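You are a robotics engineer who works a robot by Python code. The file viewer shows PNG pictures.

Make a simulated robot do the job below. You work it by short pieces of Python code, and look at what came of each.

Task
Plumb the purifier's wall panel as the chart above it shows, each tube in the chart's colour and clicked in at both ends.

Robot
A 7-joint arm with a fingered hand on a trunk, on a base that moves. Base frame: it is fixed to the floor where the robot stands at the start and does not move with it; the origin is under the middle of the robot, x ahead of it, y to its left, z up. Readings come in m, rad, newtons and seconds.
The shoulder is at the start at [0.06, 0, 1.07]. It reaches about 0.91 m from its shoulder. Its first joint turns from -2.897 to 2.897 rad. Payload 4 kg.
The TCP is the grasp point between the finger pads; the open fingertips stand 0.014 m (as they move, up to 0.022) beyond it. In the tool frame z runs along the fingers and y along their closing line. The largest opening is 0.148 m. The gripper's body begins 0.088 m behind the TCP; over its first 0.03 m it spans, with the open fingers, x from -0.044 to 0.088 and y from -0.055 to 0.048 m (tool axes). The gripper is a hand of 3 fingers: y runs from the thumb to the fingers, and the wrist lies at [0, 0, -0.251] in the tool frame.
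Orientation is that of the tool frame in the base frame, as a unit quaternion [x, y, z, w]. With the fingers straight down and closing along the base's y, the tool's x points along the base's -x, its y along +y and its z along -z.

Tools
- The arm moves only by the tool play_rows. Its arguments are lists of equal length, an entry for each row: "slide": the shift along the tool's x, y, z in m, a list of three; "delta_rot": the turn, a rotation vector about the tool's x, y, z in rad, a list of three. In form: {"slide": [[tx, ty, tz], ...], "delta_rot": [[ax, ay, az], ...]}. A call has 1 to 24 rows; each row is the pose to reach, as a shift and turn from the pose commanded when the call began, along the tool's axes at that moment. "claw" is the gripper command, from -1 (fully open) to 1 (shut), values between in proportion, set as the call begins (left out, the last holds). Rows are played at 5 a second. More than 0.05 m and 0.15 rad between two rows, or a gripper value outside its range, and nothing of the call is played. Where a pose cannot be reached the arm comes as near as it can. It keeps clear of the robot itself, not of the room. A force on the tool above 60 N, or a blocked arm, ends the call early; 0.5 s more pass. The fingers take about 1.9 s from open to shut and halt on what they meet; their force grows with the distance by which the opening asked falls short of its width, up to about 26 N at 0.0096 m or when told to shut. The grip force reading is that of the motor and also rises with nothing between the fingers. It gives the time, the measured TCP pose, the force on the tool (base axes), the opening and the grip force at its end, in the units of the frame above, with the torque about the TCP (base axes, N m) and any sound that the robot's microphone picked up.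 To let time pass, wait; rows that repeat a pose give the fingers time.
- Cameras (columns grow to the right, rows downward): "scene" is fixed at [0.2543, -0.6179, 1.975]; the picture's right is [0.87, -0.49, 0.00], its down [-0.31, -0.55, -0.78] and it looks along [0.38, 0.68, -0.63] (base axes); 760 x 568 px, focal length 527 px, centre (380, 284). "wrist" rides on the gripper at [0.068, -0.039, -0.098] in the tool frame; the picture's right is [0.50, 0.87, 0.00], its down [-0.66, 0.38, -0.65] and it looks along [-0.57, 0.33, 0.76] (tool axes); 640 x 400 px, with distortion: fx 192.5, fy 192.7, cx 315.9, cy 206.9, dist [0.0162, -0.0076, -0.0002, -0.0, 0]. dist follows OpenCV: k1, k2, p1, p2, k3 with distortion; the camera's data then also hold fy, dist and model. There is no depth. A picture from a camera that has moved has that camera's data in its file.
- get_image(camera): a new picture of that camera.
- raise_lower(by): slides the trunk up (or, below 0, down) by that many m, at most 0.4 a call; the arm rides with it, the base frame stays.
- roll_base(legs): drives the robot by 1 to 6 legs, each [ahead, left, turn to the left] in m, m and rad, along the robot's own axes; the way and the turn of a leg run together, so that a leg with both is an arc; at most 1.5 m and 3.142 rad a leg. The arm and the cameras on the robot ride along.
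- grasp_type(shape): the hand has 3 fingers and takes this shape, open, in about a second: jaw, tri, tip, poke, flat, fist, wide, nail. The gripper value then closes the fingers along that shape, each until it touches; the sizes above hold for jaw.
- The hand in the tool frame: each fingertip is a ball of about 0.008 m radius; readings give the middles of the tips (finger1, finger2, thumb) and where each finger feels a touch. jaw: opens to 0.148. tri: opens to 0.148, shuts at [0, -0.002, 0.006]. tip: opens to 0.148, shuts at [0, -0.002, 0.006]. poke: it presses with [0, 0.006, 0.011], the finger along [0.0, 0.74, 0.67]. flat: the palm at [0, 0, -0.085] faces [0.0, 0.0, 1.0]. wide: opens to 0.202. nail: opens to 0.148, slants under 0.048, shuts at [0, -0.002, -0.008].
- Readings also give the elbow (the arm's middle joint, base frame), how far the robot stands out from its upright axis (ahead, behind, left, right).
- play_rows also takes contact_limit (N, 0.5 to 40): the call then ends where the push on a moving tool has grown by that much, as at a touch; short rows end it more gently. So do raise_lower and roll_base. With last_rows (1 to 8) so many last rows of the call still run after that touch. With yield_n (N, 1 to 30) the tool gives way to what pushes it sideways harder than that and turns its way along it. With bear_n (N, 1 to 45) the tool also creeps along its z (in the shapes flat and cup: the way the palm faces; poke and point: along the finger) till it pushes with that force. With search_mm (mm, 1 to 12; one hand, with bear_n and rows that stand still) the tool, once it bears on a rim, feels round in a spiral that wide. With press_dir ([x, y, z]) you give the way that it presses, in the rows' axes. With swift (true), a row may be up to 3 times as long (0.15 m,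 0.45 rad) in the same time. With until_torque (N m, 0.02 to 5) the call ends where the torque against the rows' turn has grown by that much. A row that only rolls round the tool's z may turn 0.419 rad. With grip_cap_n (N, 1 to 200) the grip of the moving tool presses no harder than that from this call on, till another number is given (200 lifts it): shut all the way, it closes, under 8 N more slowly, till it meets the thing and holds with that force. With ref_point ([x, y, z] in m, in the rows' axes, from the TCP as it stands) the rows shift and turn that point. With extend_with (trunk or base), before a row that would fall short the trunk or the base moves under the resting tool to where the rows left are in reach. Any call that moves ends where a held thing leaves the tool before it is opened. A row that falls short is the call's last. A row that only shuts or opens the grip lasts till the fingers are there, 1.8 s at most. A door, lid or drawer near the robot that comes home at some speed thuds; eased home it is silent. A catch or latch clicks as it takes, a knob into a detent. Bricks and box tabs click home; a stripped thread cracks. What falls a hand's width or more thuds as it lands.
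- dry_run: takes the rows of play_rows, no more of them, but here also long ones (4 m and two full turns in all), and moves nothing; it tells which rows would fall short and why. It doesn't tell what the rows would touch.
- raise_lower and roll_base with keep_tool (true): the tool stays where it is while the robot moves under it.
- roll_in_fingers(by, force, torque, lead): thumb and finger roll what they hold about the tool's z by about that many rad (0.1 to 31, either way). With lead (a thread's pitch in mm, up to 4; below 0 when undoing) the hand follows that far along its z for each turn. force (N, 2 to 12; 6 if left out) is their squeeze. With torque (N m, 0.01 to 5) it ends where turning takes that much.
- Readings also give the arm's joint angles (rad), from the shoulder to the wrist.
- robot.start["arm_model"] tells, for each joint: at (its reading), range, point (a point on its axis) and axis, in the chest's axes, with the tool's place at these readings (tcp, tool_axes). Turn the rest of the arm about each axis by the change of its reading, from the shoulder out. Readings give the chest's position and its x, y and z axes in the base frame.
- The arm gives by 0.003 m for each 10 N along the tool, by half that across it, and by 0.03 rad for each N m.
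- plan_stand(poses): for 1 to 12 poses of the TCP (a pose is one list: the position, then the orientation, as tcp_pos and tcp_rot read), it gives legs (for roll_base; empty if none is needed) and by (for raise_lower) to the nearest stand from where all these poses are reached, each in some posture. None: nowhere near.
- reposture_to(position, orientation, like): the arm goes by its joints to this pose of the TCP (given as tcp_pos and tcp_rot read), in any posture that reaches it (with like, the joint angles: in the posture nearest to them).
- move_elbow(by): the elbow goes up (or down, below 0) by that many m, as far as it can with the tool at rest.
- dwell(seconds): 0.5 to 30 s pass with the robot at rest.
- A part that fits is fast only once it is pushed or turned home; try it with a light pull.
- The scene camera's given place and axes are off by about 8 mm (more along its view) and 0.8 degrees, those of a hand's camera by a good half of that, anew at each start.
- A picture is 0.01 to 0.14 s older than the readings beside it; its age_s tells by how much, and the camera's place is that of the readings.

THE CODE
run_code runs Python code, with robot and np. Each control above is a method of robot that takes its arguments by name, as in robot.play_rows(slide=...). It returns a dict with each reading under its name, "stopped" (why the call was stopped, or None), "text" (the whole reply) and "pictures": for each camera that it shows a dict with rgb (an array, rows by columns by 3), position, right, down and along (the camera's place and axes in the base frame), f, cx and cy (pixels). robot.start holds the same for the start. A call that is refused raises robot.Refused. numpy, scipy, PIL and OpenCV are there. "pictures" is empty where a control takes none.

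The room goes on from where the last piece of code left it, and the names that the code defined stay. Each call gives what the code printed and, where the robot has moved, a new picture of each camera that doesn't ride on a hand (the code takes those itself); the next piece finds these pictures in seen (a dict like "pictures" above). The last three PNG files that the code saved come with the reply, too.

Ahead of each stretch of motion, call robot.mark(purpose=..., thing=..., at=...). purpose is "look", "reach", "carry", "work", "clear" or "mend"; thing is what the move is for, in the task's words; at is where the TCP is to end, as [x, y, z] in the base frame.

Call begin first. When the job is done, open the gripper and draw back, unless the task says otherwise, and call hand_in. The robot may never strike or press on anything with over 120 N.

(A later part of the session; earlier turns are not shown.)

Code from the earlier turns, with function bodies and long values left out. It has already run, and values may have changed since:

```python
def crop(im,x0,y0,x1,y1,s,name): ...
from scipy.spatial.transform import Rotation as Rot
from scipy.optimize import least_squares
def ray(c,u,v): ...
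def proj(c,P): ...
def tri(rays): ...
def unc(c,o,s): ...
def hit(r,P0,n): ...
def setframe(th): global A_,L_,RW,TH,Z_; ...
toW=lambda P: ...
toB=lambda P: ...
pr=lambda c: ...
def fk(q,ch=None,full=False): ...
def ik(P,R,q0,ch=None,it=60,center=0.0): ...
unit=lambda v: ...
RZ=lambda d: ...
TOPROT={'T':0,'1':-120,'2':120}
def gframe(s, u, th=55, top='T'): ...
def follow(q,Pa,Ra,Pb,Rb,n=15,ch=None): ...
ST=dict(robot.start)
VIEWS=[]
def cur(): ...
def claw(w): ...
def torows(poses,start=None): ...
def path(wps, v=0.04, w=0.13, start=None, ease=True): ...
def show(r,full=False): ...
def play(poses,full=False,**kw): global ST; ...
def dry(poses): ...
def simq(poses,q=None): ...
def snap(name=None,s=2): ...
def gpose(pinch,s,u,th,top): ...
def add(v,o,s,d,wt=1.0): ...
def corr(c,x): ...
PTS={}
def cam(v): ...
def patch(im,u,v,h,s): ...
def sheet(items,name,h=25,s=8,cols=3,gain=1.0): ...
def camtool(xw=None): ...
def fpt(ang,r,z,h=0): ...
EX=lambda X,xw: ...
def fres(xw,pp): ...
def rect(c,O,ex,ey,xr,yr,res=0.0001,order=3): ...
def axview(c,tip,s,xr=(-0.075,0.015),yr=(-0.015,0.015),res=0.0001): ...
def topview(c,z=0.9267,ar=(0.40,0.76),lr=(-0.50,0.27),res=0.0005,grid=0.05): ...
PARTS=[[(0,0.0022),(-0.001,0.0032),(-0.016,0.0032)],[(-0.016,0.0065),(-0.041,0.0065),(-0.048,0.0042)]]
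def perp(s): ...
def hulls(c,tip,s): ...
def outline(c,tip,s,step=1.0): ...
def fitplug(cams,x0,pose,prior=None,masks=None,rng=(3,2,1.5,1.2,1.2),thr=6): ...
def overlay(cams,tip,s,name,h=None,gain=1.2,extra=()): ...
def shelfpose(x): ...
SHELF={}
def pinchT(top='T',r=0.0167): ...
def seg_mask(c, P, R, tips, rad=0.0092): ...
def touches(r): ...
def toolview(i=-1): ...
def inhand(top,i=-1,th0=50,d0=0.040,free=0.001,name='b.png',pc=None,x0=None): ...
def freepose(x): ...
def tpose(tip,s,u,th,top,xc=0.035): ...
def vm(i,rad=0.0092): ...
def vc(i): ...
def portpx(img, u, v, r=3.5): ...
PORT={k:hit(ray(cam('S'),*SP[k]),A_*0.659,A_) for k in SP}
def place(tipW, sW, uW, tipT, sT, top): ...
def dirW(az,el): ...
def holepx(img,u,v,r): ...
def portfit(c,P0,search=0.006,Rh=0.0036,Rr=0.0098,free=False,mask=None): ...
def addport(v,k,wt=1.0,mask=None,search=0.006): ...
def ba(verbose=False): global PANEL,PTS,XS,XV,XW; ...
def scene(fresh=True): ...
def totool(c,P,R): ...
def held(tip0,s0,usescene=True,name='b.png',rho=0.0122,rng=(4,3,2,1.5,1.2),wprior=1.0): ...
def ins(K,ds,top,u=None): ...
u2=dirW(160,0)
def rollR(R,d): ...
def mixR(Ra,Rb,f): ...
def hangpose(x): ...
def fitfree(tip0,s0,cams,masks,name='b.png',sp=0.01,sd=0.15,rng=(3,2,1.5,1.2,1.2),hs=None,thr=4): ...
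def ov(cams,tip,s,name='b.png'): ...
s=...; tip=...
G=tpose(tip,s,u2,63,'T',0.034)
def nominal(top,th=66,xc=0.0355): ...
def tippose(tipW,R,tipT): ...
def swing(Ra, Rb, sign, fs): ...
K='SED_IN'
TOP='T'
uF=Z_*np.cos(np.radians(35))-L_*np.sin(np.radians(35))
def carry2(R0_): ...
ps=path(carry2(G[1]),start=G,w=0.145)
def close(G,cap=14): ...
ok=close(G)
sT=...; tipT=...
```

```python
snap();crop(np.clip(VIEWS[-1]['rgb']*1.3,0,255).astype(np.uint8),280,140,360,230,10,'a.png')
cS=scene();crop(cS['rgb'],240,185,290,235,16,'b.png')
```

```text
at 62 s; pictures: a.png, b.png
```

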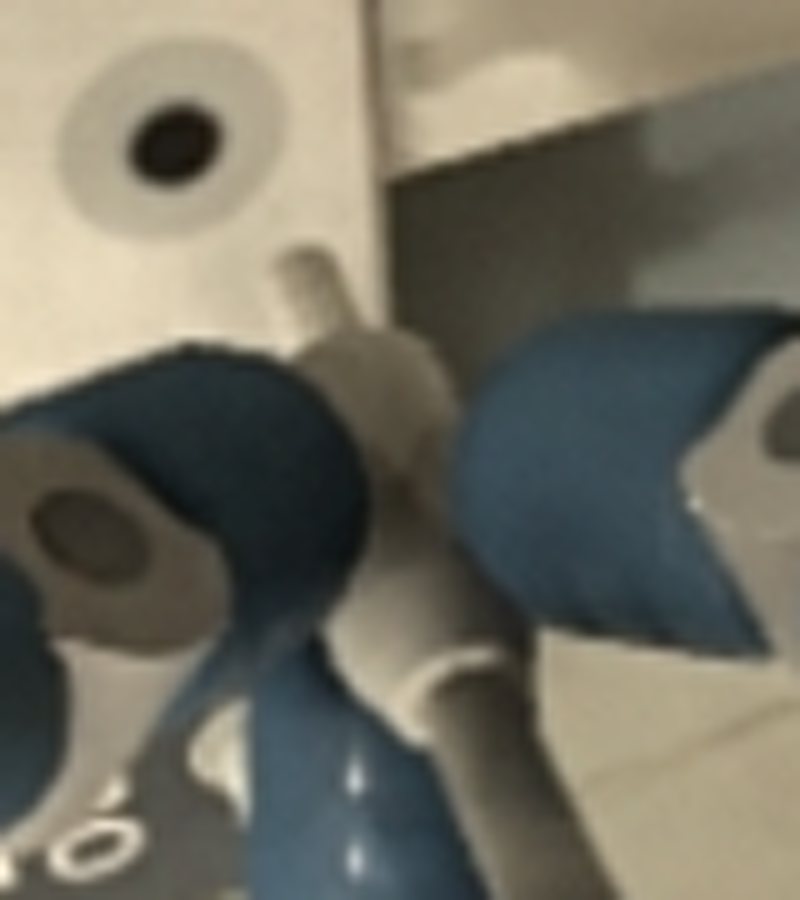

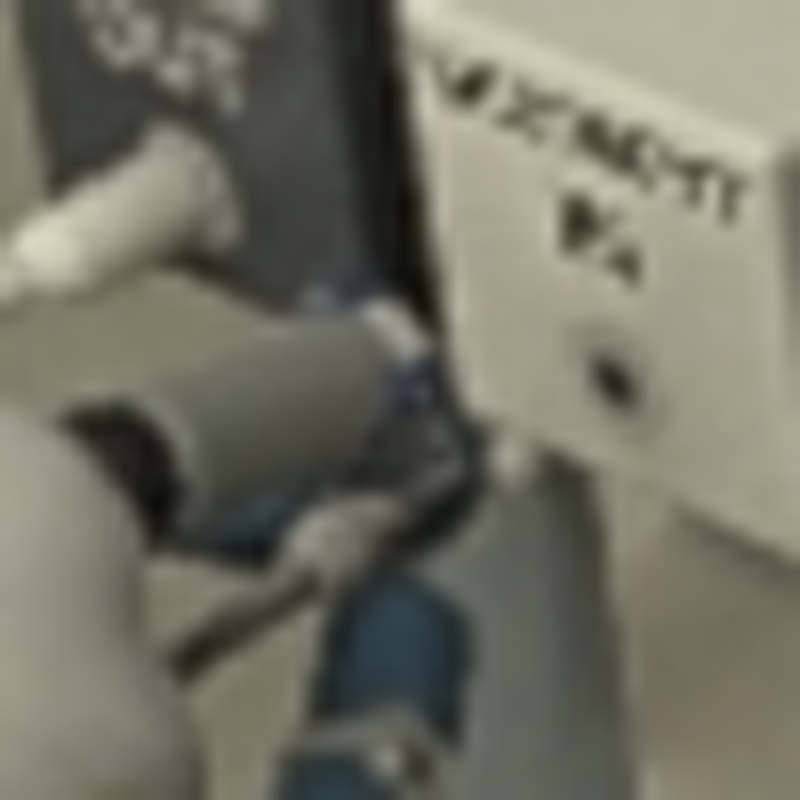

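```python
def heldinit(tippx,ringpx,scpx=None,rho=0.0113):
    c=toolview();T=np.array(ST['fingertips']);cs=totool(cam('S'),*cur())
    def res(x):
        tip,s=x[:3],unit([x[3],x[4],1]);d=np.linalg.norm(np.cross(T-tip,s),axis=1)
        o=list((d-d.mean())/0.0005)+[(d.mean()-rho)/0.001]+list((proj(c,tip-0.0007*s)[0]-tippx)/0.6)
        if ringpx is not None:o+=list((proj(c,tip-0.046*s)[0]-ringpx)/0.8)
        if scpx is not None:o+=list((proj(cs,tip-0.002*s)[0]-scpx)/0.6)
        return np.array(o)
    sol=least_squares(res,np.r_[tipT,sT[:2]/sT[2]],x_scale=[.001]*3+[.03]*2);x=sol.x;print(sol.fun.round(1))
    print('init',x[:3],unit([x[3],x[4],1]));return x[:3],unit([x[3],x[4],1])
t0,s0=heldinit(unc((305,270),(280,140),10),unc((470,705),(280,140),10),unc((520,455),(240,185),16))
ov([toolview(),totool(cS,*cur())],t0,s0,'a.png')
t1,s1=held(t0,s0,usescene=False,rng=(1.5,1.2,1.2),rho=0.0113)
for t in(t0,t1):print('off',toW(cur()[0]+cur()[1]@t-PORT[K]))
```

```text
[-1.4  0.3  1.1 -0.1 -0.8  0.5 -1.6  0.5  0.8  1.1]
init [ 0.0006 -0.0086  0.0384] [-0.0239 -0.2553  0.9666]
fit n [59] rms 0.57 sd [0.0003 0.0002 0.0006 0.007  0.0076]
tipT [ 0.0006 -0.0085  0.0374] sT [-0.0531 -0.2486  0.9671] theta 75.3 d [0.0099 0.0124 0.0116] ax [-0.0356 -0.034  -0.0302]
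  tip W [0.6418 0.1029 1.3692] dir W [ 0.9847  0.1408 -0.1023]
off [-0.0139  0.0017 -0.0061]
off [-0.0148  0.0015 -0.0058]
at 62 s; pictures: a.png, b.png
```

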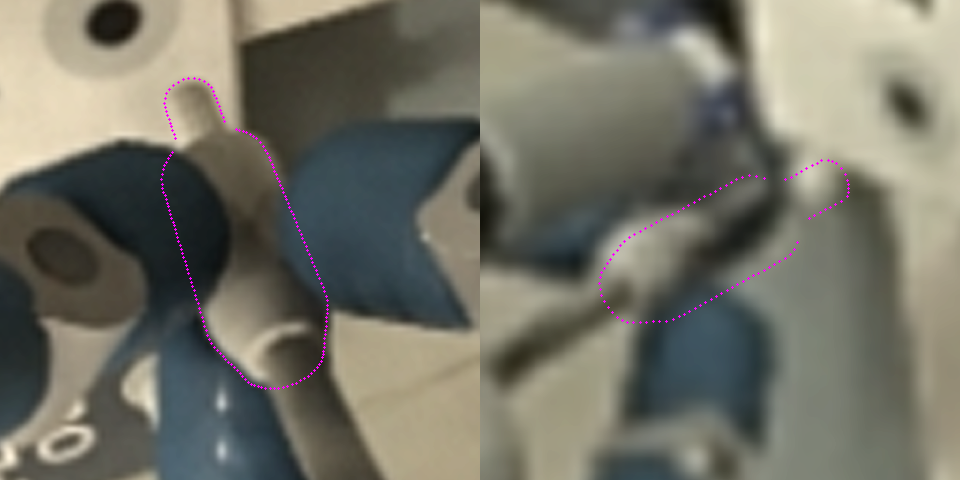

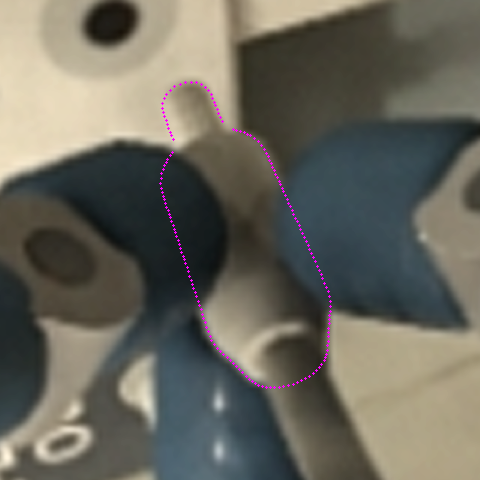

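```python
tipT=(t0+t1)/2;sT=unit(s0+s1)
def depth(K):P,R=cur();return toW(P+R@tipT-PORT[K])
def align(K,d):
    # least turn of the hand that points the stem into the wall, tip at depth d
    P,R=cur();s=R@sT;ax=np.cross(s,A_);R2=Rot.from_rotvec(unit(ax)*np.arcsin(np.linalg.norm(ax))).as_matrix()@R
    return tippose(PORT[K]+A_*d,R2,tipT)
def enter(K,lim=4):
    F=align(K,-0.005);robot.mark(purpose='work',thing='tube into '+K,at=(F[0]+A_*0.021).tolist())
    ps=path([F],v=0.005,w=0.07,ease=False)+[(F[0]+A_*d,F[1]) for d in(0.003,0.006,0.009)]
    r=play(ps,contact_limit=lim);print('depth',depth(K));return r
def push(K,pull=True):
    P,R=cur();d0=depth(K)[0];n=max(2,int(np.ceil((0.025-d0)/0.004)))
    r=play([(P+A_*d,R) for d in np.linspace(0,0.025-d0,n+1)[1:]],contact_limit=24);print('depth',depth(K))
    sn='snap' in r['text'] or 'click' in r['text'];print('SNAP' if sn else 'no snap')
    if sn and pull:
        P,R=cur();f=-toW(r['force'])[0];b=(f+8)/1640
        r=play([(P-A_*d,R) for d in(b*0.45,b*0.8,b)]);print('pull depth',depth(K))
    return sn
r=enter(K);snap();ov([toolview()],tipT,sT,'a.png')
```

```text
t 63.7 stopped None | W [0.6206 0.1015 1.3787] F(W) [ 0.1 -0.4 -1. ] M [ 0.    0.03 -0.06] w 0.0102 gf 14.2 q [0.791, 0.459, 1.955, 1.672, -1.553, 0.714, -1.33]
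    touch : [[0.007, 0.0041, 0.005], [-0.004, 0.0041, 0.0052], [0.0023, -0.0056, 0.0057]]
    joints allow a turn about the tool's z of : [4.363, -1.571]
depth [ 0.0028 -0.0009  0.0016]
at 64 s; pictures: scene, a.png
```

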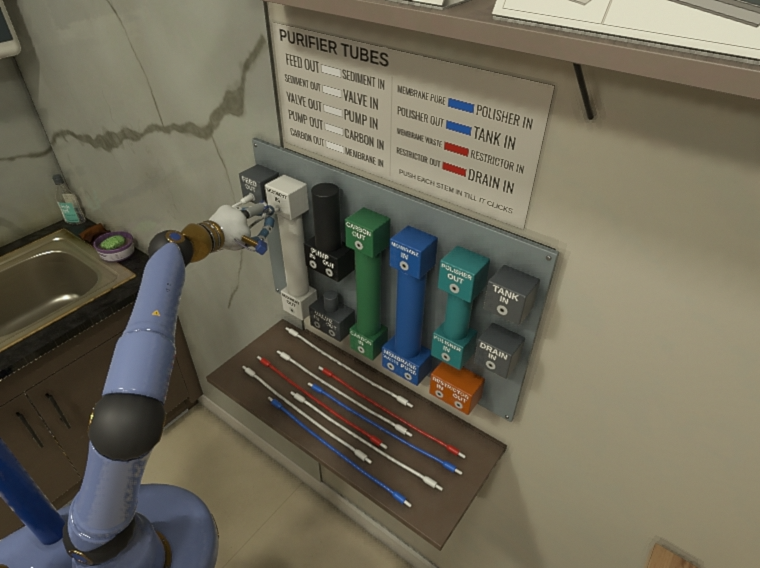

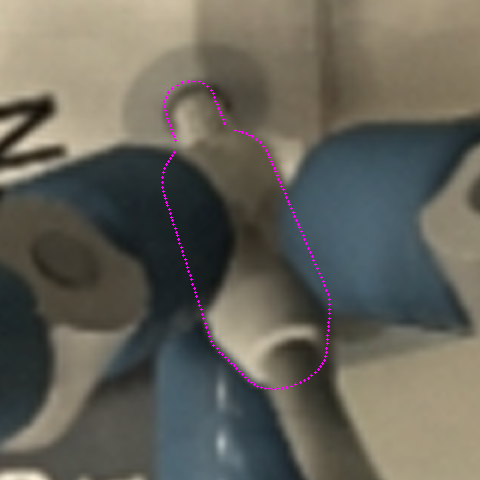

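```python
sn=push(K);snap('a.png')
```

```text
t 65.3 stopped None | W [0.6346 0.1022 1.3799] F(W) [-18.   -5.   -3.8] M [-0.01  0.12 -0.06] w 0.0102 gf 13.4 q [0.695, 0.45, 1.847, 1.614, -1.534, 0.693, -1.361]
    touch : [[0.0083, 0.0044, 0.0049], [-0.0034, 0.0037, 0.0039], [0.0016, -0.0046, 0.0052]]
    joints allow a turn about the tool's z of : [6.283, -1.571]
    heard : snap
depth [ 0.0168 -0.0002  0.0027]
SNAP
t 66.2 stopped None | W [0.6324 0.1017 1.3773] F(W) [ 8.8 -0.7  0.1] M [-0.01 -0.02  0.03] w 0.0102 gf 13.9 q [0.749, 0.447, 1.897, 1.646, -1.545, 0.693, -1.337]
    touch : [[0.0066, 0.0039, 0.005], [-0.0044, 0.0025, 0.0056], [0.0014, -0.006, 0.006]]
    joints allow a turn about the tool's z of : [4.538, -1.571]
pull depth [ 0.0145 -0.0008  0.0003]
at 66 s; pictures: scene, a.png
```

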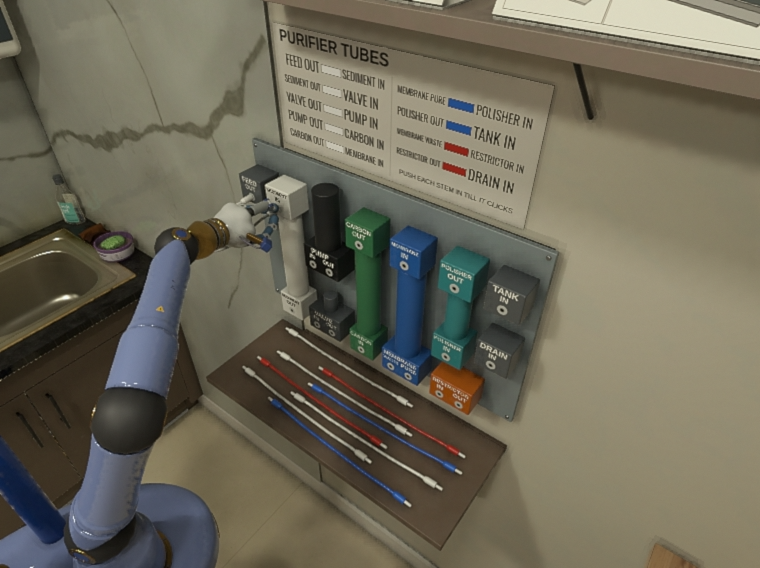

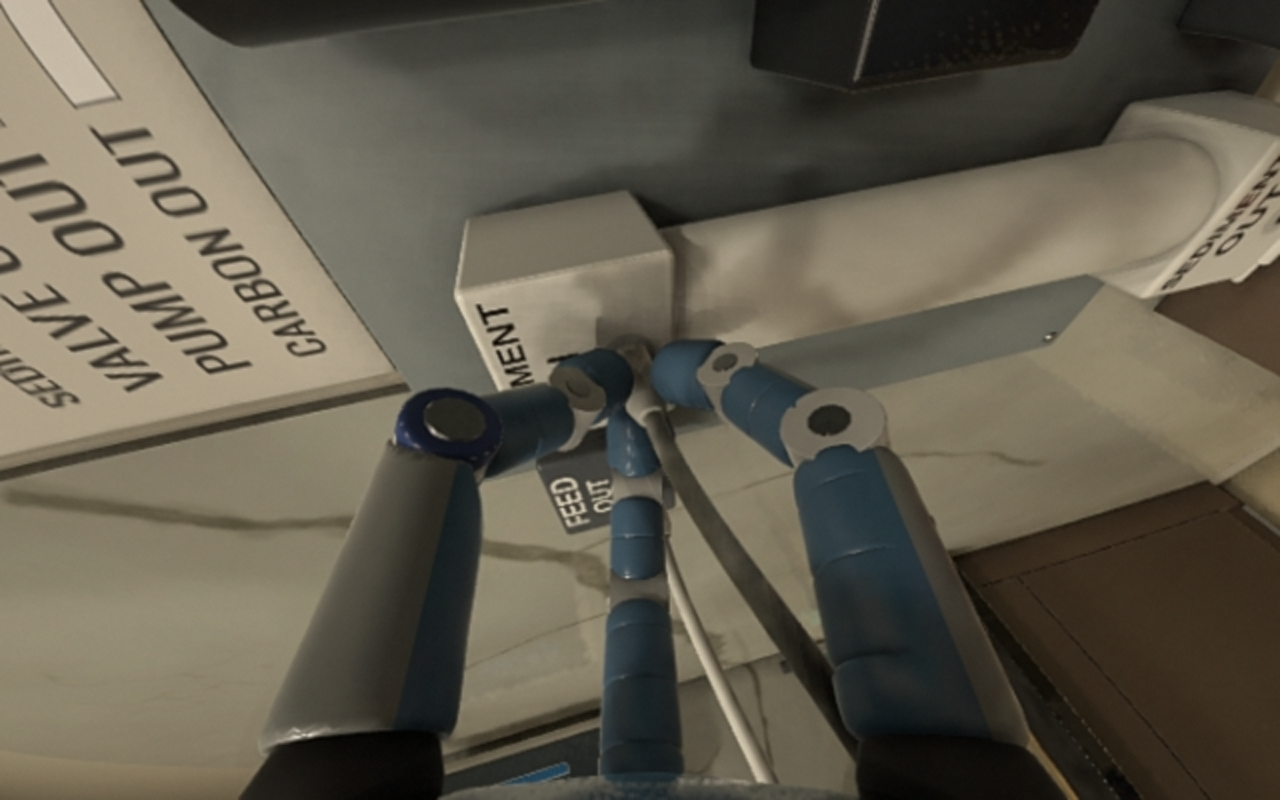

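```python
def uof(top):
    P,R=cur();e=RZ(TOPROT[top]).T@np.array([0,-1.,0]);return R@unit(e-sT*(e@sT))
def release(w=0.028):
    P,R=cur();r=play([(P,R)]*3,claw=claw(w));print(ST['fingertips'])
SH={n:shelfpose(x) for n,x in SHELF.items()}
u=uof('T');P,R=cur()
Rn=gframe(-L_,Z_,42,'T')
wA=(P+u*0.035-A_*0.02,R);wB=(toB([0.55,-0.02,1.37]),mixR(R,Rn,0.25));wC=(toB([0.47,-0.17,1.17]),mixR(R,Rn,0.75))
ps=path([wA,wB,wC]);d=dry(ps)
robot.mark(purpose='clear',thing='white tube',at=wC[0].tolist())
release();r=play(path([wA,wB,wC]))
robot.mark(purpose='reach',thing='blue tube',at=(wC[0]-L_*0.11).tolist())
ST=robot.roll_base(legs=[[float(-0.11*L_[0]),float(-0.11*L_[1]),0.0]]);show(ST,True)
snap('a.png')
```

```text
13 rows; dry: every row is in reach
fingertips at the last pose, as now bent (base frame): [[0.486, 0.02, 1.16], [0.502, 0.033, 1.167], [0.501, 0.018, 1.175]]
t 69.1 stopped None | W [0.6327 0.1019 1.3778] F(W) [ 0.7  0.4 -0.2] M [-0.   -0.01  0.  ] w 0.0287 gf 0.0 q [0.738, 0.447, 1.883, 1.637, -1.539, 0.688, -1.344]
    mean force : [0.71, -0.06, -0.26]
    joints allow a turn about the tool's z of : [4.538, -1.571]
[[0.0194, 0.0112, 0.0059], [-0.0182, 0.0111, 0.0058], [0.0, -0.0227, 0.0047]]
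t 72.2 stopped None | W [ 0.4641 -0.1695  1.1682] F(W) [-0.2 -0.7 -0.4] M [0.   0.01 0.01] w 0.0293 gf 0.0 q [1.243, 0.433, 1.998, 1.99, -1.206, 1.381, -1.15]
    joints allow a turn about the tool's z of : [4.363, -1.92]
t 73.8 stopped None | W [ 0.4626 -0.2781  1.1688] F(W) [ 0.6 -0.9 -0.2] M [ 0.03 -0.05  0.  ] w 0.0293 gf 0.1 q [1.243, 0.435, 2.0, 1.988, -1.206, 1.381, -1.152]
time: 73.8
tcp_pos: [0.5345, -0.0749, 1.1688]
tcp_rot: [-0.288, 0.877, -0.311, 0.225]
force: [0.9, -0.6, -0.2]
moment: [0.05, -0.03, 0.0]
grip_width: 0.0293
grasp_force: 0.1
shape: jaw
fingertips: [[0.0194, 0.0112, 0.0059], [-0.0196, 0.0108, 0.006], [0.0, -0.0227, 0.0047]]
joint angles: [1.243, 0.435, 2.0, 1.988, -1.206, 1.381, -1.152]
elbow: [0.1718, -0.2138, 1.383]
trunk travel left (down, up): [-0.504, 0.086]
robot x, y, heading: [0.0425, -0.1002, 0.001]
stands out: [0.52, 0.33, 0.339, 0.312]
chest position: [0.0437, -0.1006, 1.0681]
chest axes: [[1.0, -0.0002, 0.0], [0.0002, 1.0, -0.0002], [0.0, 0.0002, 1.0]]
at 74 s; pictures: scene, a.png
```

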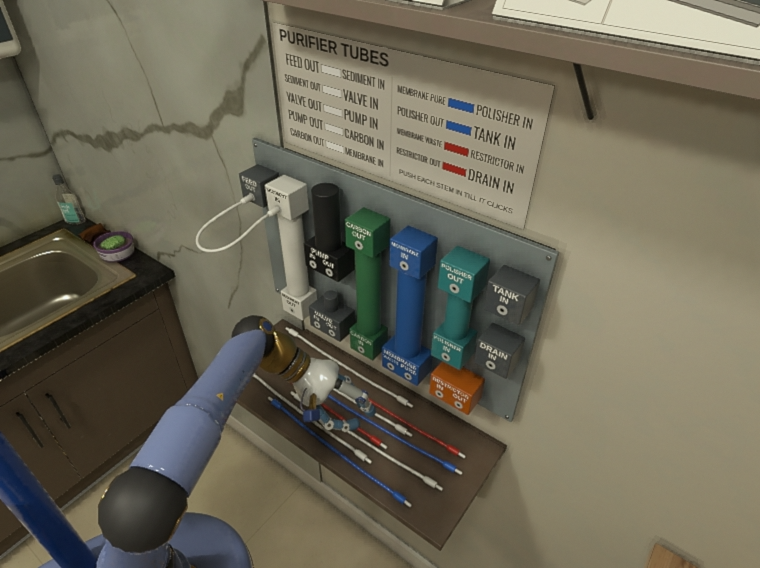

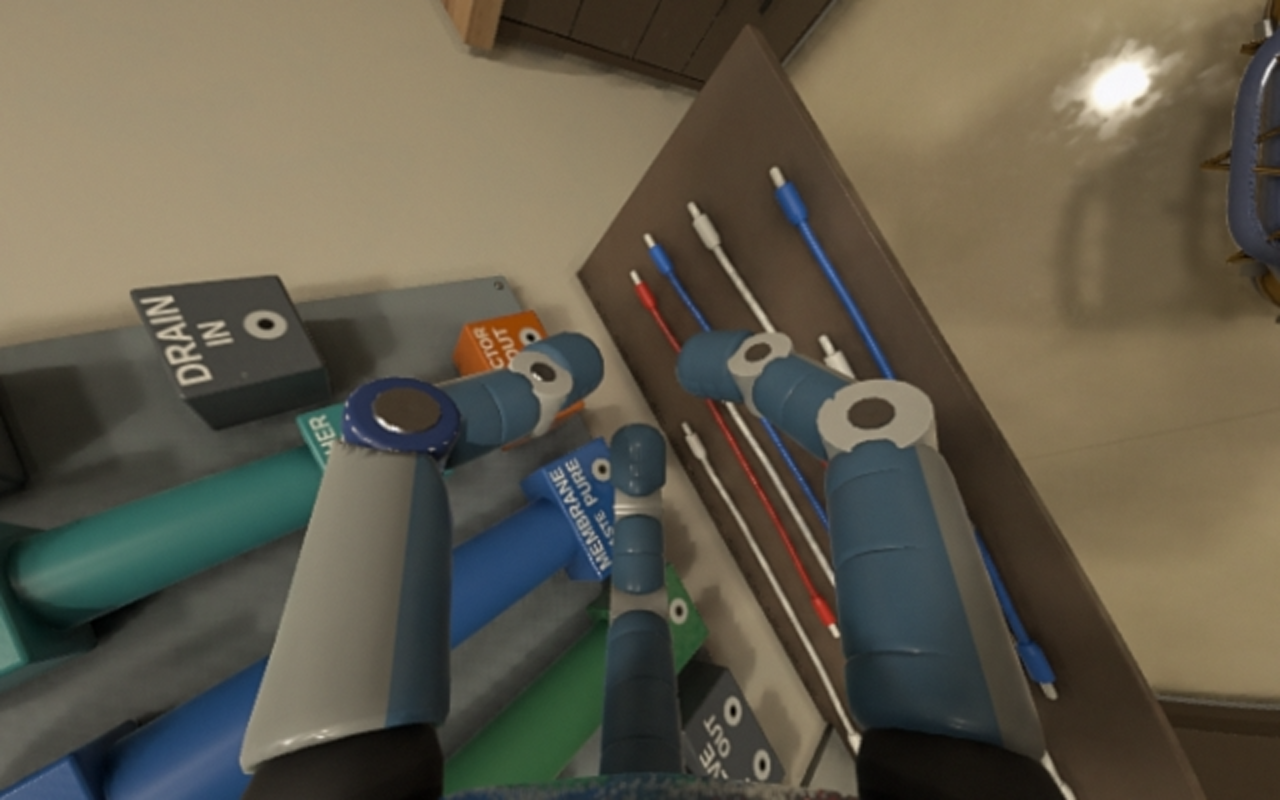

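```python
n=len(VIEWS)-1;c=cam(n)
for k in('DRAIN_IN','MEM_PURE','CARB_IN','VALVE_OUT','VALVE_IN'):
    pr_=proj(c,PORT[k])[0];it=addport(n,k,mask=vm(n,0.0105));print(np.round(np.array(it[1:3])-pr_,2))
add(n,(0,0),2,dict(R2=(775,172),R4=(692,207),R6=(648,238),R8=(634,274),R3=(825,340),R9=(686,427),L8=(836,633),cFR=(750,25),cBR=(577,274)),0.5)
add('S',(200,310),4,dict(cBR=(1226,543)),0.5)
ba(True);setframe(PANEL[0])
print('loop apex',toW(hit(ray(cam('S'),198,247),L_*0.145,L_)))
print('corners',toW(PTS['cBR']),toW(hit(ray(cam(n),374.7,12.3),Z_*0.92,Z_)),toW(PTS['cFL']))
for k in('R2','R4','R6','R8','L3','L5','L7','L9'):print(k,toW(PTS[k]))
```

```text
DRAIN_IN 0.02; [0.84 1.21]
MEM_PURE 0.02; [ 0.35 -0.12]
CARB_IN 0.03; [ 0.39 -0.23]
VALVE_OUT 0.02; [ 0.66 -0.07]
VALVE_IN 0.05; [ 0.6 -0.2]
XW [-0.0016 -0.0029  0.0058 -0.0044 -0.0042 -0.0005] sd [0.0002 0.0006 0.0009 0.0014 0.0013 0.001 ] panel 23.03 0.6563 [0.0019 0.0007]
max px {0: 0.34, 1: 0.27, 2: 0.25, 3: 0.33, 17: 0.12, 18: 0.69, 30: 0.29, 'S': 0.52}
FEED_OUT [0.6563 0.187  1.3758] [0.0009 0.0006 0.0007]
SED_IN [0.6563 0.1017 1.3757] [0.0009 0.0006 0.0007]
SED_OUT [0.6562 0.1018 1.0754] [0.0008 0.0006 0.0007]
VALVE_IN [0.6563 0.0161 1.0754] [0.0007 0.0007 0.0007]
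VALVE_OUT [ 0.6563 -0.0321  1.0754] [0.0007 0.0006 0.0007]
PUMP_IN [0.6563 0.0107 1.2656] [0.0008 0.0006 0.0007]
PUMP_OUT [ 0.6563 -0.0375  1.2656] [0.0008 0.0006 0.0007]
CARB_IN [ 0.6563 -0.1233  1.0754] [0.0007 0.0006 0.0007]
CARB_OUT [ 0.6563 -0.1239  1.3757] [0.0009 0.0008 0.0007]
MEM_IN [ 0.6562 -0.2341  1.3757] [0.0009 0.0009 0.0007]
MEM_WASTE [ 0.6563 -0.2091  1.0754] [0.0008 0.0007 0.0007]
MEM_PURE [ 0.6562 -0.2576  1.0754] [0.0008 0.0006 0.0007]
POL_IN [ 0.6562 -0.3438  1.1954] [0.0009 0.0009 0.0009]
POL_OUT [ 0.6562 -0.3442  1.3757] [0.0009 0.001  0.0008]
TANK_IN [ 0.6562 -0.4393  1.3757] [0.001  0.0011 0.0008]
DRAIN_IN [ 0.6563 -0.4386  1.2354] [0.001  0.0008 0.0008]
RES_IN [ 0.6562 -0.3394  1.0754] [0.0009 0.0008 0.0007]
RES_OUT [ 0.6562 -0.3874  1.0754] [0.0009 0.0008 0.0007]
loop apex [0.4712 0.145  1.3584]
corners [ 0.7361 -0.4869  0.9203] [ 0.448  -0.4845  0.92  ] [0.4492 0.2298 0.9206]
R2 [ 0.4787 -0.3915  0.9277]
R4 [ 0.5494 -0.4239  0.9275]
R6 [ 0.6072 -0.4383  0.9277]
R8 [ 0.6471 -0.4232  0.9274]
L3 [0.5265 0.1712 0.9277]
L5 [0.5744 0.1665 0.9277]
L7 [0.621  0.139  0.9277]
L9 [0.6992 0.1842 0.9278]
at 74 s; pictures: none, as the robot has not moved
```

```python
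ZT=0.9272;EDGE={1:0.2298,-1:-0.485}
def findshelf(a,l,az,cams,masks,name='b.png'):
    x0=np.array([a,l,np.radians(az)])
    x=fitplug(cams,x0,shelfpose,lambda x:(x-x0)/[0.004,0.004,0.15],masks,rng=(3,2,1.5,1.2,1.2),thr=5);print('shelf plug',x[:2],np.degrees(x[2]).round(1))
    tip,s=shelfpose(x);ov(cams,tip,s,name);return tip,s
def pinchpose(tip,s,top,th=45,d=0.034,h=0.002,u=None,yaw=0):
    R=gframe(Rot.from_rotvec(Z_*np.radians(yaw)).apply(s),Z_ if u is None else u,th,top)
    return tip-d*s+Z_*h-R@pinchT(top,0.016),R
def touchdown(G):
    r=play([(G[0]+Z_*d,G[1]) for d in(0.007,0.003,0.001,-0.0005,-0.002)],contact_limit=2.0)
    P,R=cur();print('tips W',toW(P+np.array(ST['fingertips'])@R.T).tolist());return r
tip,s=findshelf(0.4787,-0.3945,-92,[vc(-1),scene()],[vm(-1),None])
TOP='T';G=pinchpose(tip,s,TOP)
robot.mark(purpose='reach',thing='blue tube',at=G[0].tolist())
r=play(path([(G[0]+Z_*0.06-s*0.015,G[1]),(G[0]+Z_*0.012,G[1])]),claw=claw(0.026))
snap();t2,s2=findshelf(*toW(tip)[:2],-92,[vc(-1)],[vm(-1)],'c.png');print(toW(cur()[0]-G[0]))
```

```text
fit n [73, 84] rms 0.36 sd [0.0002 0.0002 0.0065]
shelf plug [ 0.4788 -0.3942] -92.1
t 75.6 stopped None | W [ 0.4817 -0.3603  0.9516] F(W) [-0.6  0.5  0.4] M [-0.01  0.06 -0.01] w 0.0261 gf 0.1 q [0.476, 0.761, 1.016, 1.915, -1.447, 1.463, -0.757]
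    joints allow a turn about the tool's z of : [3.84, -2.269]
fit n [102] rms 0.3 sd [0.0001 0.0001 0.0036]
shelf plug [ 0.4797 -0.3949] -92.0
[0.0018 0.0013 0.0125]
at 76 s; pictures: scene, b.png, c.png
```

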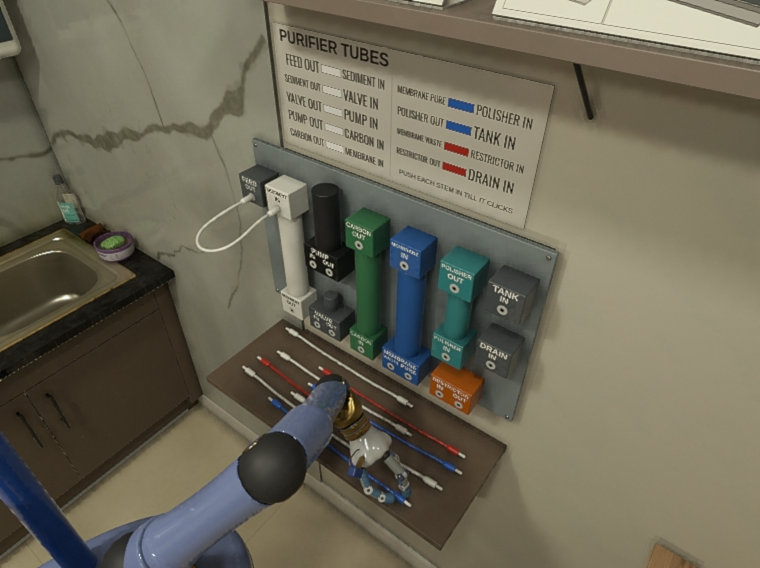

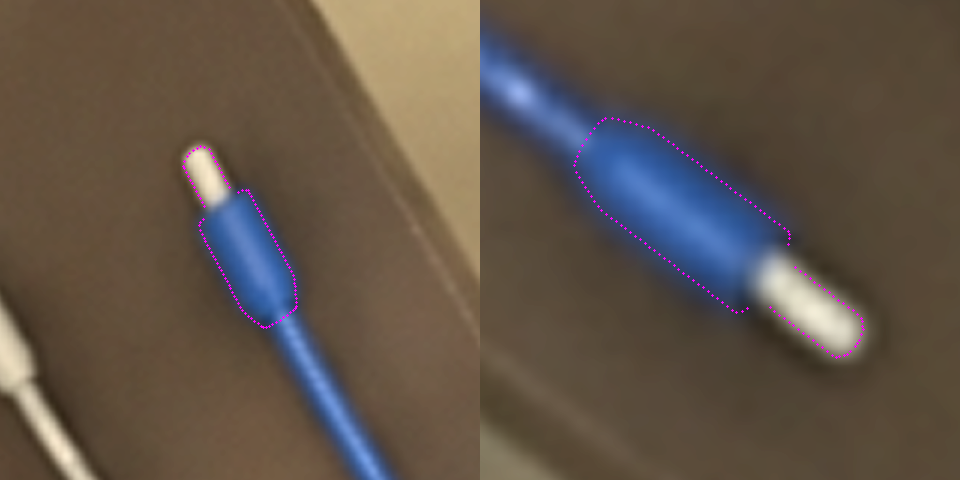

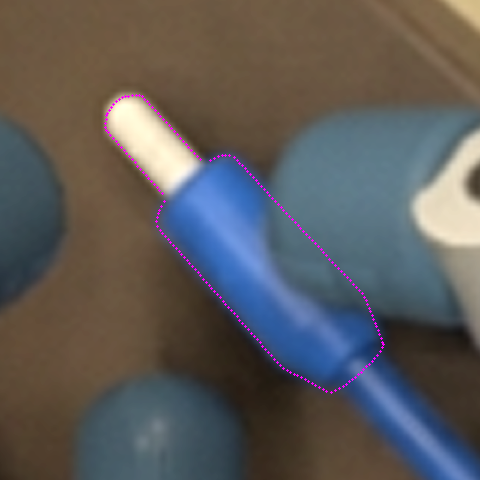

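```python
tip,s=t2,s2;G=pinchpose(tip,s,TOP)
r=touchdown(G)
def pinch(w=0.011,cap=5,dz=0.0015):
    P,R=cur();r=play([(P-Z_*dz*f,R) for f in(0.4,0.8,1,1)],claw=claw(w),grip_cap_n=cap)
    P,R=cur();print('tips',ST['fingertips'],'W',toW(P+np.array(ST['fingertips'])@R.T).round(4).tolist());snap()
pinch();ov([vc(-1)],tip,s,'b.png')
```

```text
t 77.2 stopped stopped in row 5: the force on the tool changed by as much as was asked; the commanded pose now lies on the row's line, as far along as the tool got | W [ 0.4805 -0.3624  0.941 ] F(W) [0.1 0.3 0.9] M [-0.01  0.03  0.01] w 0.026 gf 0.1 q [0.468, 0.78, 0.993, 1.923, -1.466, 1.447, -0.735]
    touch : [[0.0143, 0.0135, 0.015], [-0.0151, 0.0128, 0.0153], None]
    joints allow a turn about the tool's z of : [3.665, -2.269]
    stopped in row 5 : the force on the tool changed by as much as was asked; the commanded pose now lies on the row's line, as far along as the tool got
tips W [[0.4624685787548679, -0.3581804971404892, 0.9291069997900062], [0.498529938204481, -0.35990281702970967, 0.9291513714588562], [0.4802146368427256, -0.38144995882430227, 0.9517692939211824]]
t 78.6 stopped None | W [ 0.4804 -0.3627  0.9376] F(W) [ 0.  -0.4  0. ] M [ 0.01 -0.01  0.  ] w 0.0128 gf 4.9 q [0.468, 0.782, 0.991, 1.925, -1.47, 1.445, -0.731]
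    touch : [[0.0058, 0.0051, 0.0059], [-0.0073, 0.0061, 0.0058], None]
    joints allow a turn about the tool's z of : [3.665, -2.269]
tips [[0.0122, 0.0049, 0.0045], [-0.0132, 0.0053, 0.0055], [-0.0001, -0.0091, 0.0042]] W [[0.4682, -0.3619, 0.931], [0.4936, -0.3633, 0.93], [0.4802, -0.3721, 0.941]]
at 79 s; pictures: scene, b.png
```

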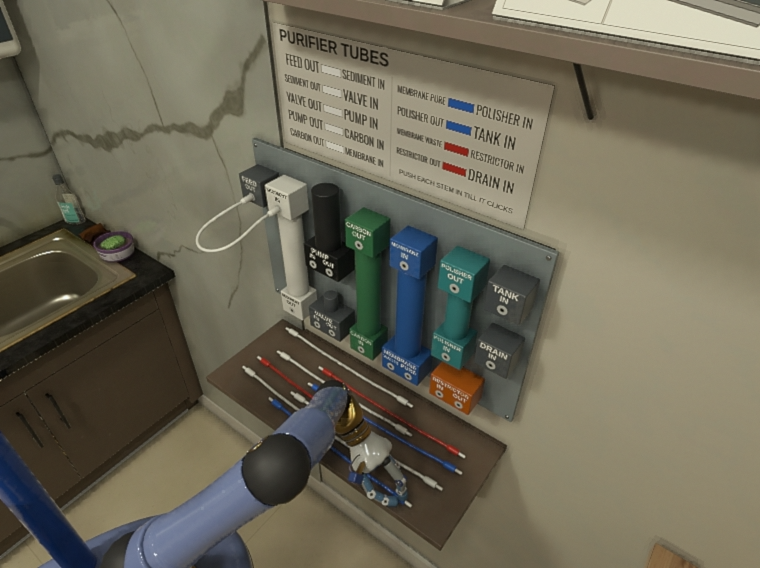

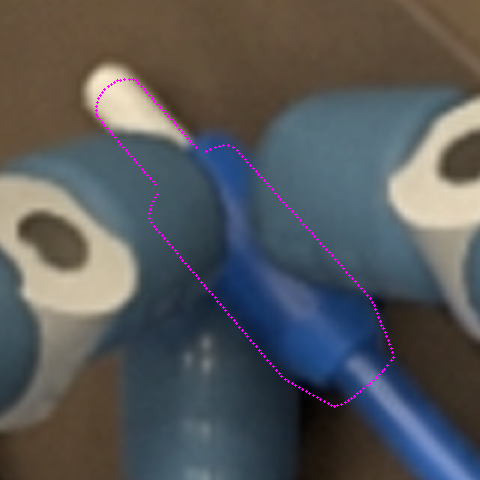

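```python
def droop(a,side,az=None):
    az=90*side if az is None else az
    return toB([a,EDGE[side]+side*0.096,0.884]),dirW(az,-30)
def slideout(tip,side,a,top,via=(),yaw=0):
    P,R=cur();E=P+toB([a,EDGE[side]+side*0.103,0])-toB([*toW(tip)[:2],0])+Z_*0.001
    R2=Rot.from_rotvec(Z_*np.radians(yaw)).as_matrix()@R
    robot.mark(purpose='carry',thing='tube end over the shelf edge',at=E.tolist())
    wps=[(P+(E-P)*0.12+Z_*0.004,mixR(R,R2,0.12))]+list(via)+[(P+(E-P)*0.7+Z_*0.004,mixR(R,R2,0.85)),(E,R2)]
    r=play(path(wps,v=0.03));print(ST['fingertips']);snap();return r
r=slideout(tip,-1,0.482,TOP)
ov([toolview()],*[VIEWS[-2]['R'].T@v for v in(tip-VIEWS[-2]['P'],s)],'c.png')
```

```text
t 80.7 stopped None | W [ 0.4822 -0.5573  0.9397] F(W) [-0.2 -0.2 -0.6] M [ 0.    0.05 -0.06] w 0.0126 gf 5.2 q [0.709, 0.867, 0.878, 1.648, -1.609, 1.222, -1.115]
    touch : [[0.0062, 0.0042, 0.0053], [-0.0071, 0.0069, 0.0058], None]
    joints allow a turn about the tool's z of : [4.363, -1.745]
[[0.0122, 0.0049, 0.0045], [-0.0132, 0.0053, 0.0055], [-0.0001, -0.0091, 0.0042]]
at 81 s; pictures: scene, c.png
```

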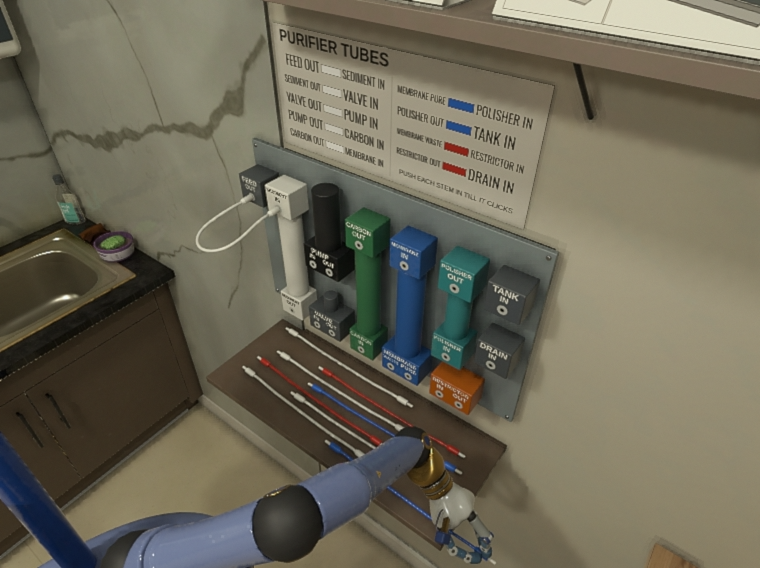

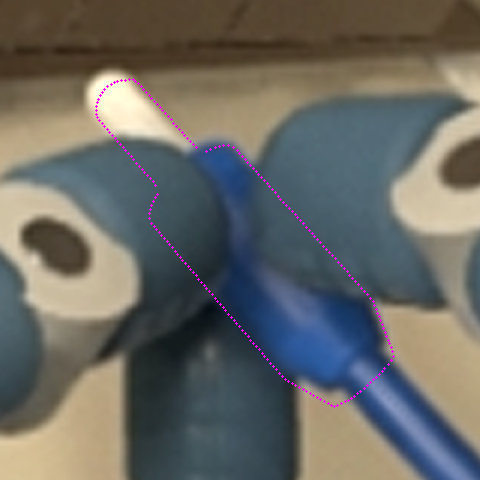

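```python
def reseat(a,side,top,az=None):
    tip,s=droop(a,side,az);G=tpose(tip,s,Z_,62,top,0.034)
    robot.mark(purpose='reach',thing='overhanging tube end',at=G[0].tolist())
    r=play([cur()]+path([G],v=0.009,w=0.07),claw=claw(0.032));snap('a.png')
    return tip,s
tip,s=reseat(0.482,-1,TOP,-92)
tip,s=fitfree(tip,s,[vc(-1)],[vm(-1)],sp=0.002,sd=0.05,rng=(6,4,3,2,1.5,1.2))
G=tpose(tip,s,Z_,62,TOP,0.034);print('corr',toW(G[0]-cur()[0]))
```

```text
t 83.1 stopped None | W [ 0.4828 -0.5487  0.9053] F(W) [ 0.3  0.1 -0.6] M [ 0.02 -0.03  0.02] w 0.0312 gf 0.1 q [0.766, 0.937, 0.93, 1.567, -1.447, 1.166, -1.269]
    joints allow a turn about the tool's z of : [4.363, -1.745]
fit n [120] rms 0.32 sd [0.0003 0.0001 0.0004 0.01   0.006 ]
tip W [ 0.4828 -0.5821  0.8892] dir W [ 0.0068 -0.9159 -0.4014]
corr [-0.0003  0.0014  0.0023]
at 83 s; pictures: scene, a.png, b.png
```

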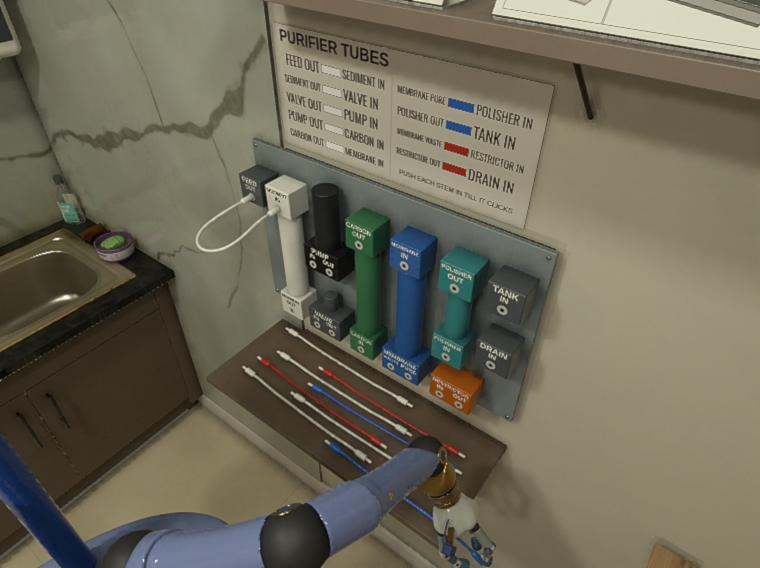

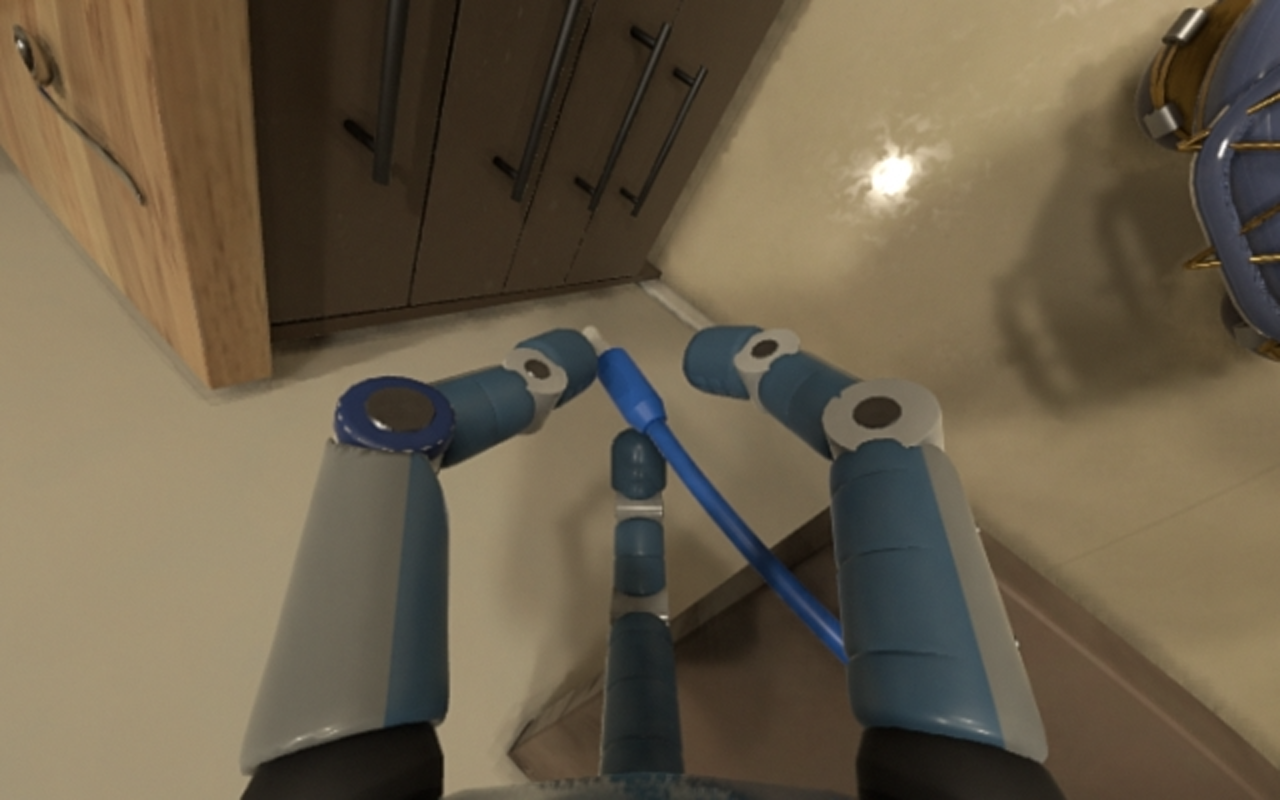

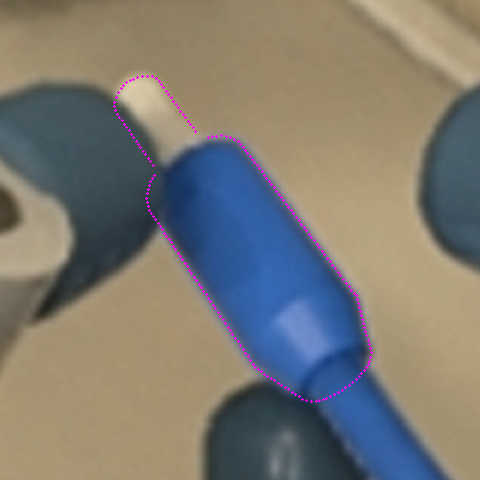

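```python
def uW(deg): return Z_*np.cos(np.radians(deg))+L_*np.sin(np.radians(deg))  # + = toward the left
G=tpose(tip,s,Z_,59,TOP,0.034);K='TANK_IN';tipT,sT=nominal(TOP,64)
def carry1():
    return [place(toB([0.495,-0.55,1.04]),dirW(-78,-14),Z_,tipT,sT,TOP),place(toB([0.53,-0.48,1.28]),dirW(-35,0),uW(-10),tipT,sT,TOP),
            place(PORT[K]-A_*0.07-Z_*0.004,dirW(-5,0),uW(-15),tipT,sT,TOP),place(PORT[K]-A_*0.014,A_,uW(-15),tipT,sT,TOP)]
ps=path(carry1(),start=G);d=dry(ps);print(simq(ps)[::4])
```

```text
17 rows; dry: every row is in reach
fingertips at the last pose, as now bent (base frame): [[0.732, -0.182, 1.36], [0.716, -0.145, 1.371], [0.742, -0.165, 1.397]]
[[ 0.7635  0.85    0.9087  1.6689 -1.5059  1.1242 -1.2304  0.    ]
 [ 0.8297  0.4374  0.9793  1.8739 -1.5047  0.9953 -1.3103  0.    ]
 [ 0.9875 -0.0967  0.7751  1.9365 -0.5778  0.2427 -2.3233  0.    ]
 [-0.4912 -0.0811 -0.8556  1.6486  0.7832  0.6305 -3.002   0.2643]
 [ 0.0246  0.4307 -0.6783  0.9438  1.2818  1.2914 -3.002   0.2907]]
at 83 s; pictures: scene
```

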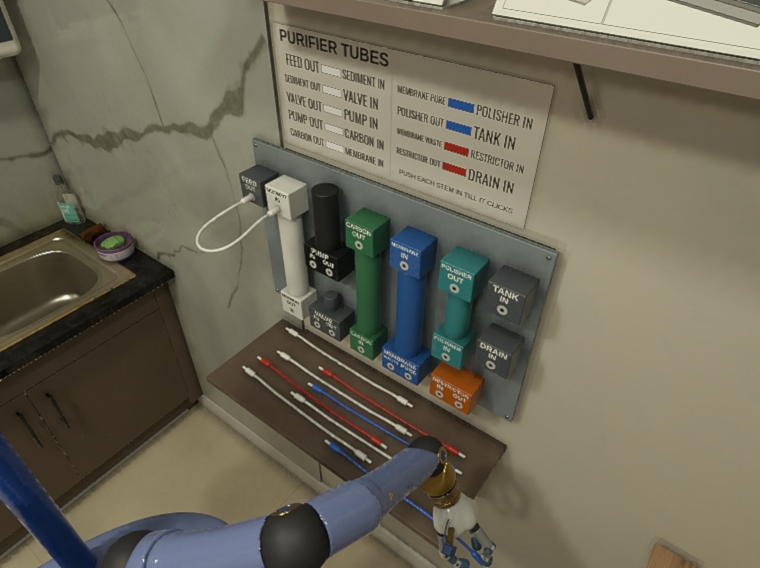

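```python
def carry1():
    return [place(toB([0.495,-0.55,1.04]),dirW(-78,-14),uW(-3),tipT,sT,TOP),place(toB([0.53,-0.48,1.28]),dirW(-35,0),uW(-28),tipT,sT,TOP),
            place(PORT[K]-A_*0.07-Z_*0.004,dirW(-5,0),uW(-40),tipT,sT,TOP),place(PORT[K]-A_*0.014,A_,uW(-40),tipT,sT,TOP)]
ps=path(carry1(),start=G);d=dry(ps);print(simq(ps)[::4])
if 'every row is in reach' in d['text']:
    ok=close(G);ov([toolview()],tipT,sT,'c.png')
    if ok:
        wps=carry1();robot.mark(purpose='carry',thing='blue tube',at=wps[-1][0].tolist())
        r=play(path(wps));print(ST['fingertips']);snap('a.png');ov([toolview(),totool(scene(),*cur())],tipT,sT,'b.png')
```

```text
18 rows; dry: every row is in reach
fingertips at the last pose, as now bent (base frame): [[0.729, -0.174, 1.354], [0.716, -0.145, 1.381], [0.745, -0.172, 1.393]]
[[ 0.7638  0.8504  0.9089  1.6685 -1.5053  1.124  -1.23    0.    ]
 [ 0.8389  0.4349  0.9818  1.8806 -1.5078  0.98   -1.2855  0.    ]
 [ 0.8575 -0.0858  0.6178  1.9655 -0.4007  0.1743 -2.3649  0.0001]
 [-1.2285 -0.4667 -1.2652  1.7076  0.0244  0.4481 -3.002   0.0432]
 [-2.03   -0.8775 -1.3774  0.9714 -0.3572  1.0314 -3.002   0.0057]]
t 84.8 stopped None | W [ 0.483  -0.5461  0.9081] F(W) [-0.6 -0.3  0.4] M [-0.01 -0.03  0.  ] w 0.0113 gf 14.2 q [0.775, 0.922, 0.934, 1.628, -1.52, 1.15, -1.237]
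    mean force : [-0.12, 0.09, -0.16]
    touch : [[0.0047, 0.005, 0.0054], [-0.0073, 0.0031, 0.0032], [-0.0004, -0.0072, 0.0071]]
    joints allow a turn about the tool's z of : [4.189, -1.745]
tips [[0.0101, 0.0047, 0.0048], [-0.0105, 0.0052, 0.0052], [0.0, -0.0122, 0.0047]]
sides [0.0206 0.0203 0.0197]
t 89.4 stopped None | W [ 0.6043 -0.4391  1.3773] F(W) [0.  0.3 0.3] M [-0.01 -0.04 -0.03] w 0.0114 gf 14.1 q [0.922, 1.051, 2.073, 0.834, -0.831, 1.192, -2.889]
    touch : [[0.0036, 0.0046, 0.0044], [-0.0073, 0.0056, 0.0059], [-0.0016, -0.0056, 0.0059]]
    joints allow a turn about the tool's z of : [6.283, -0.175]
[[0.0101, 0.0047, 0.0048], [-0.0104, 0.0069, 0.0052], [0.0, -0.0113, 0.0051]]
at 91 s; pictures: scene, c.png, a.png, b.png
```

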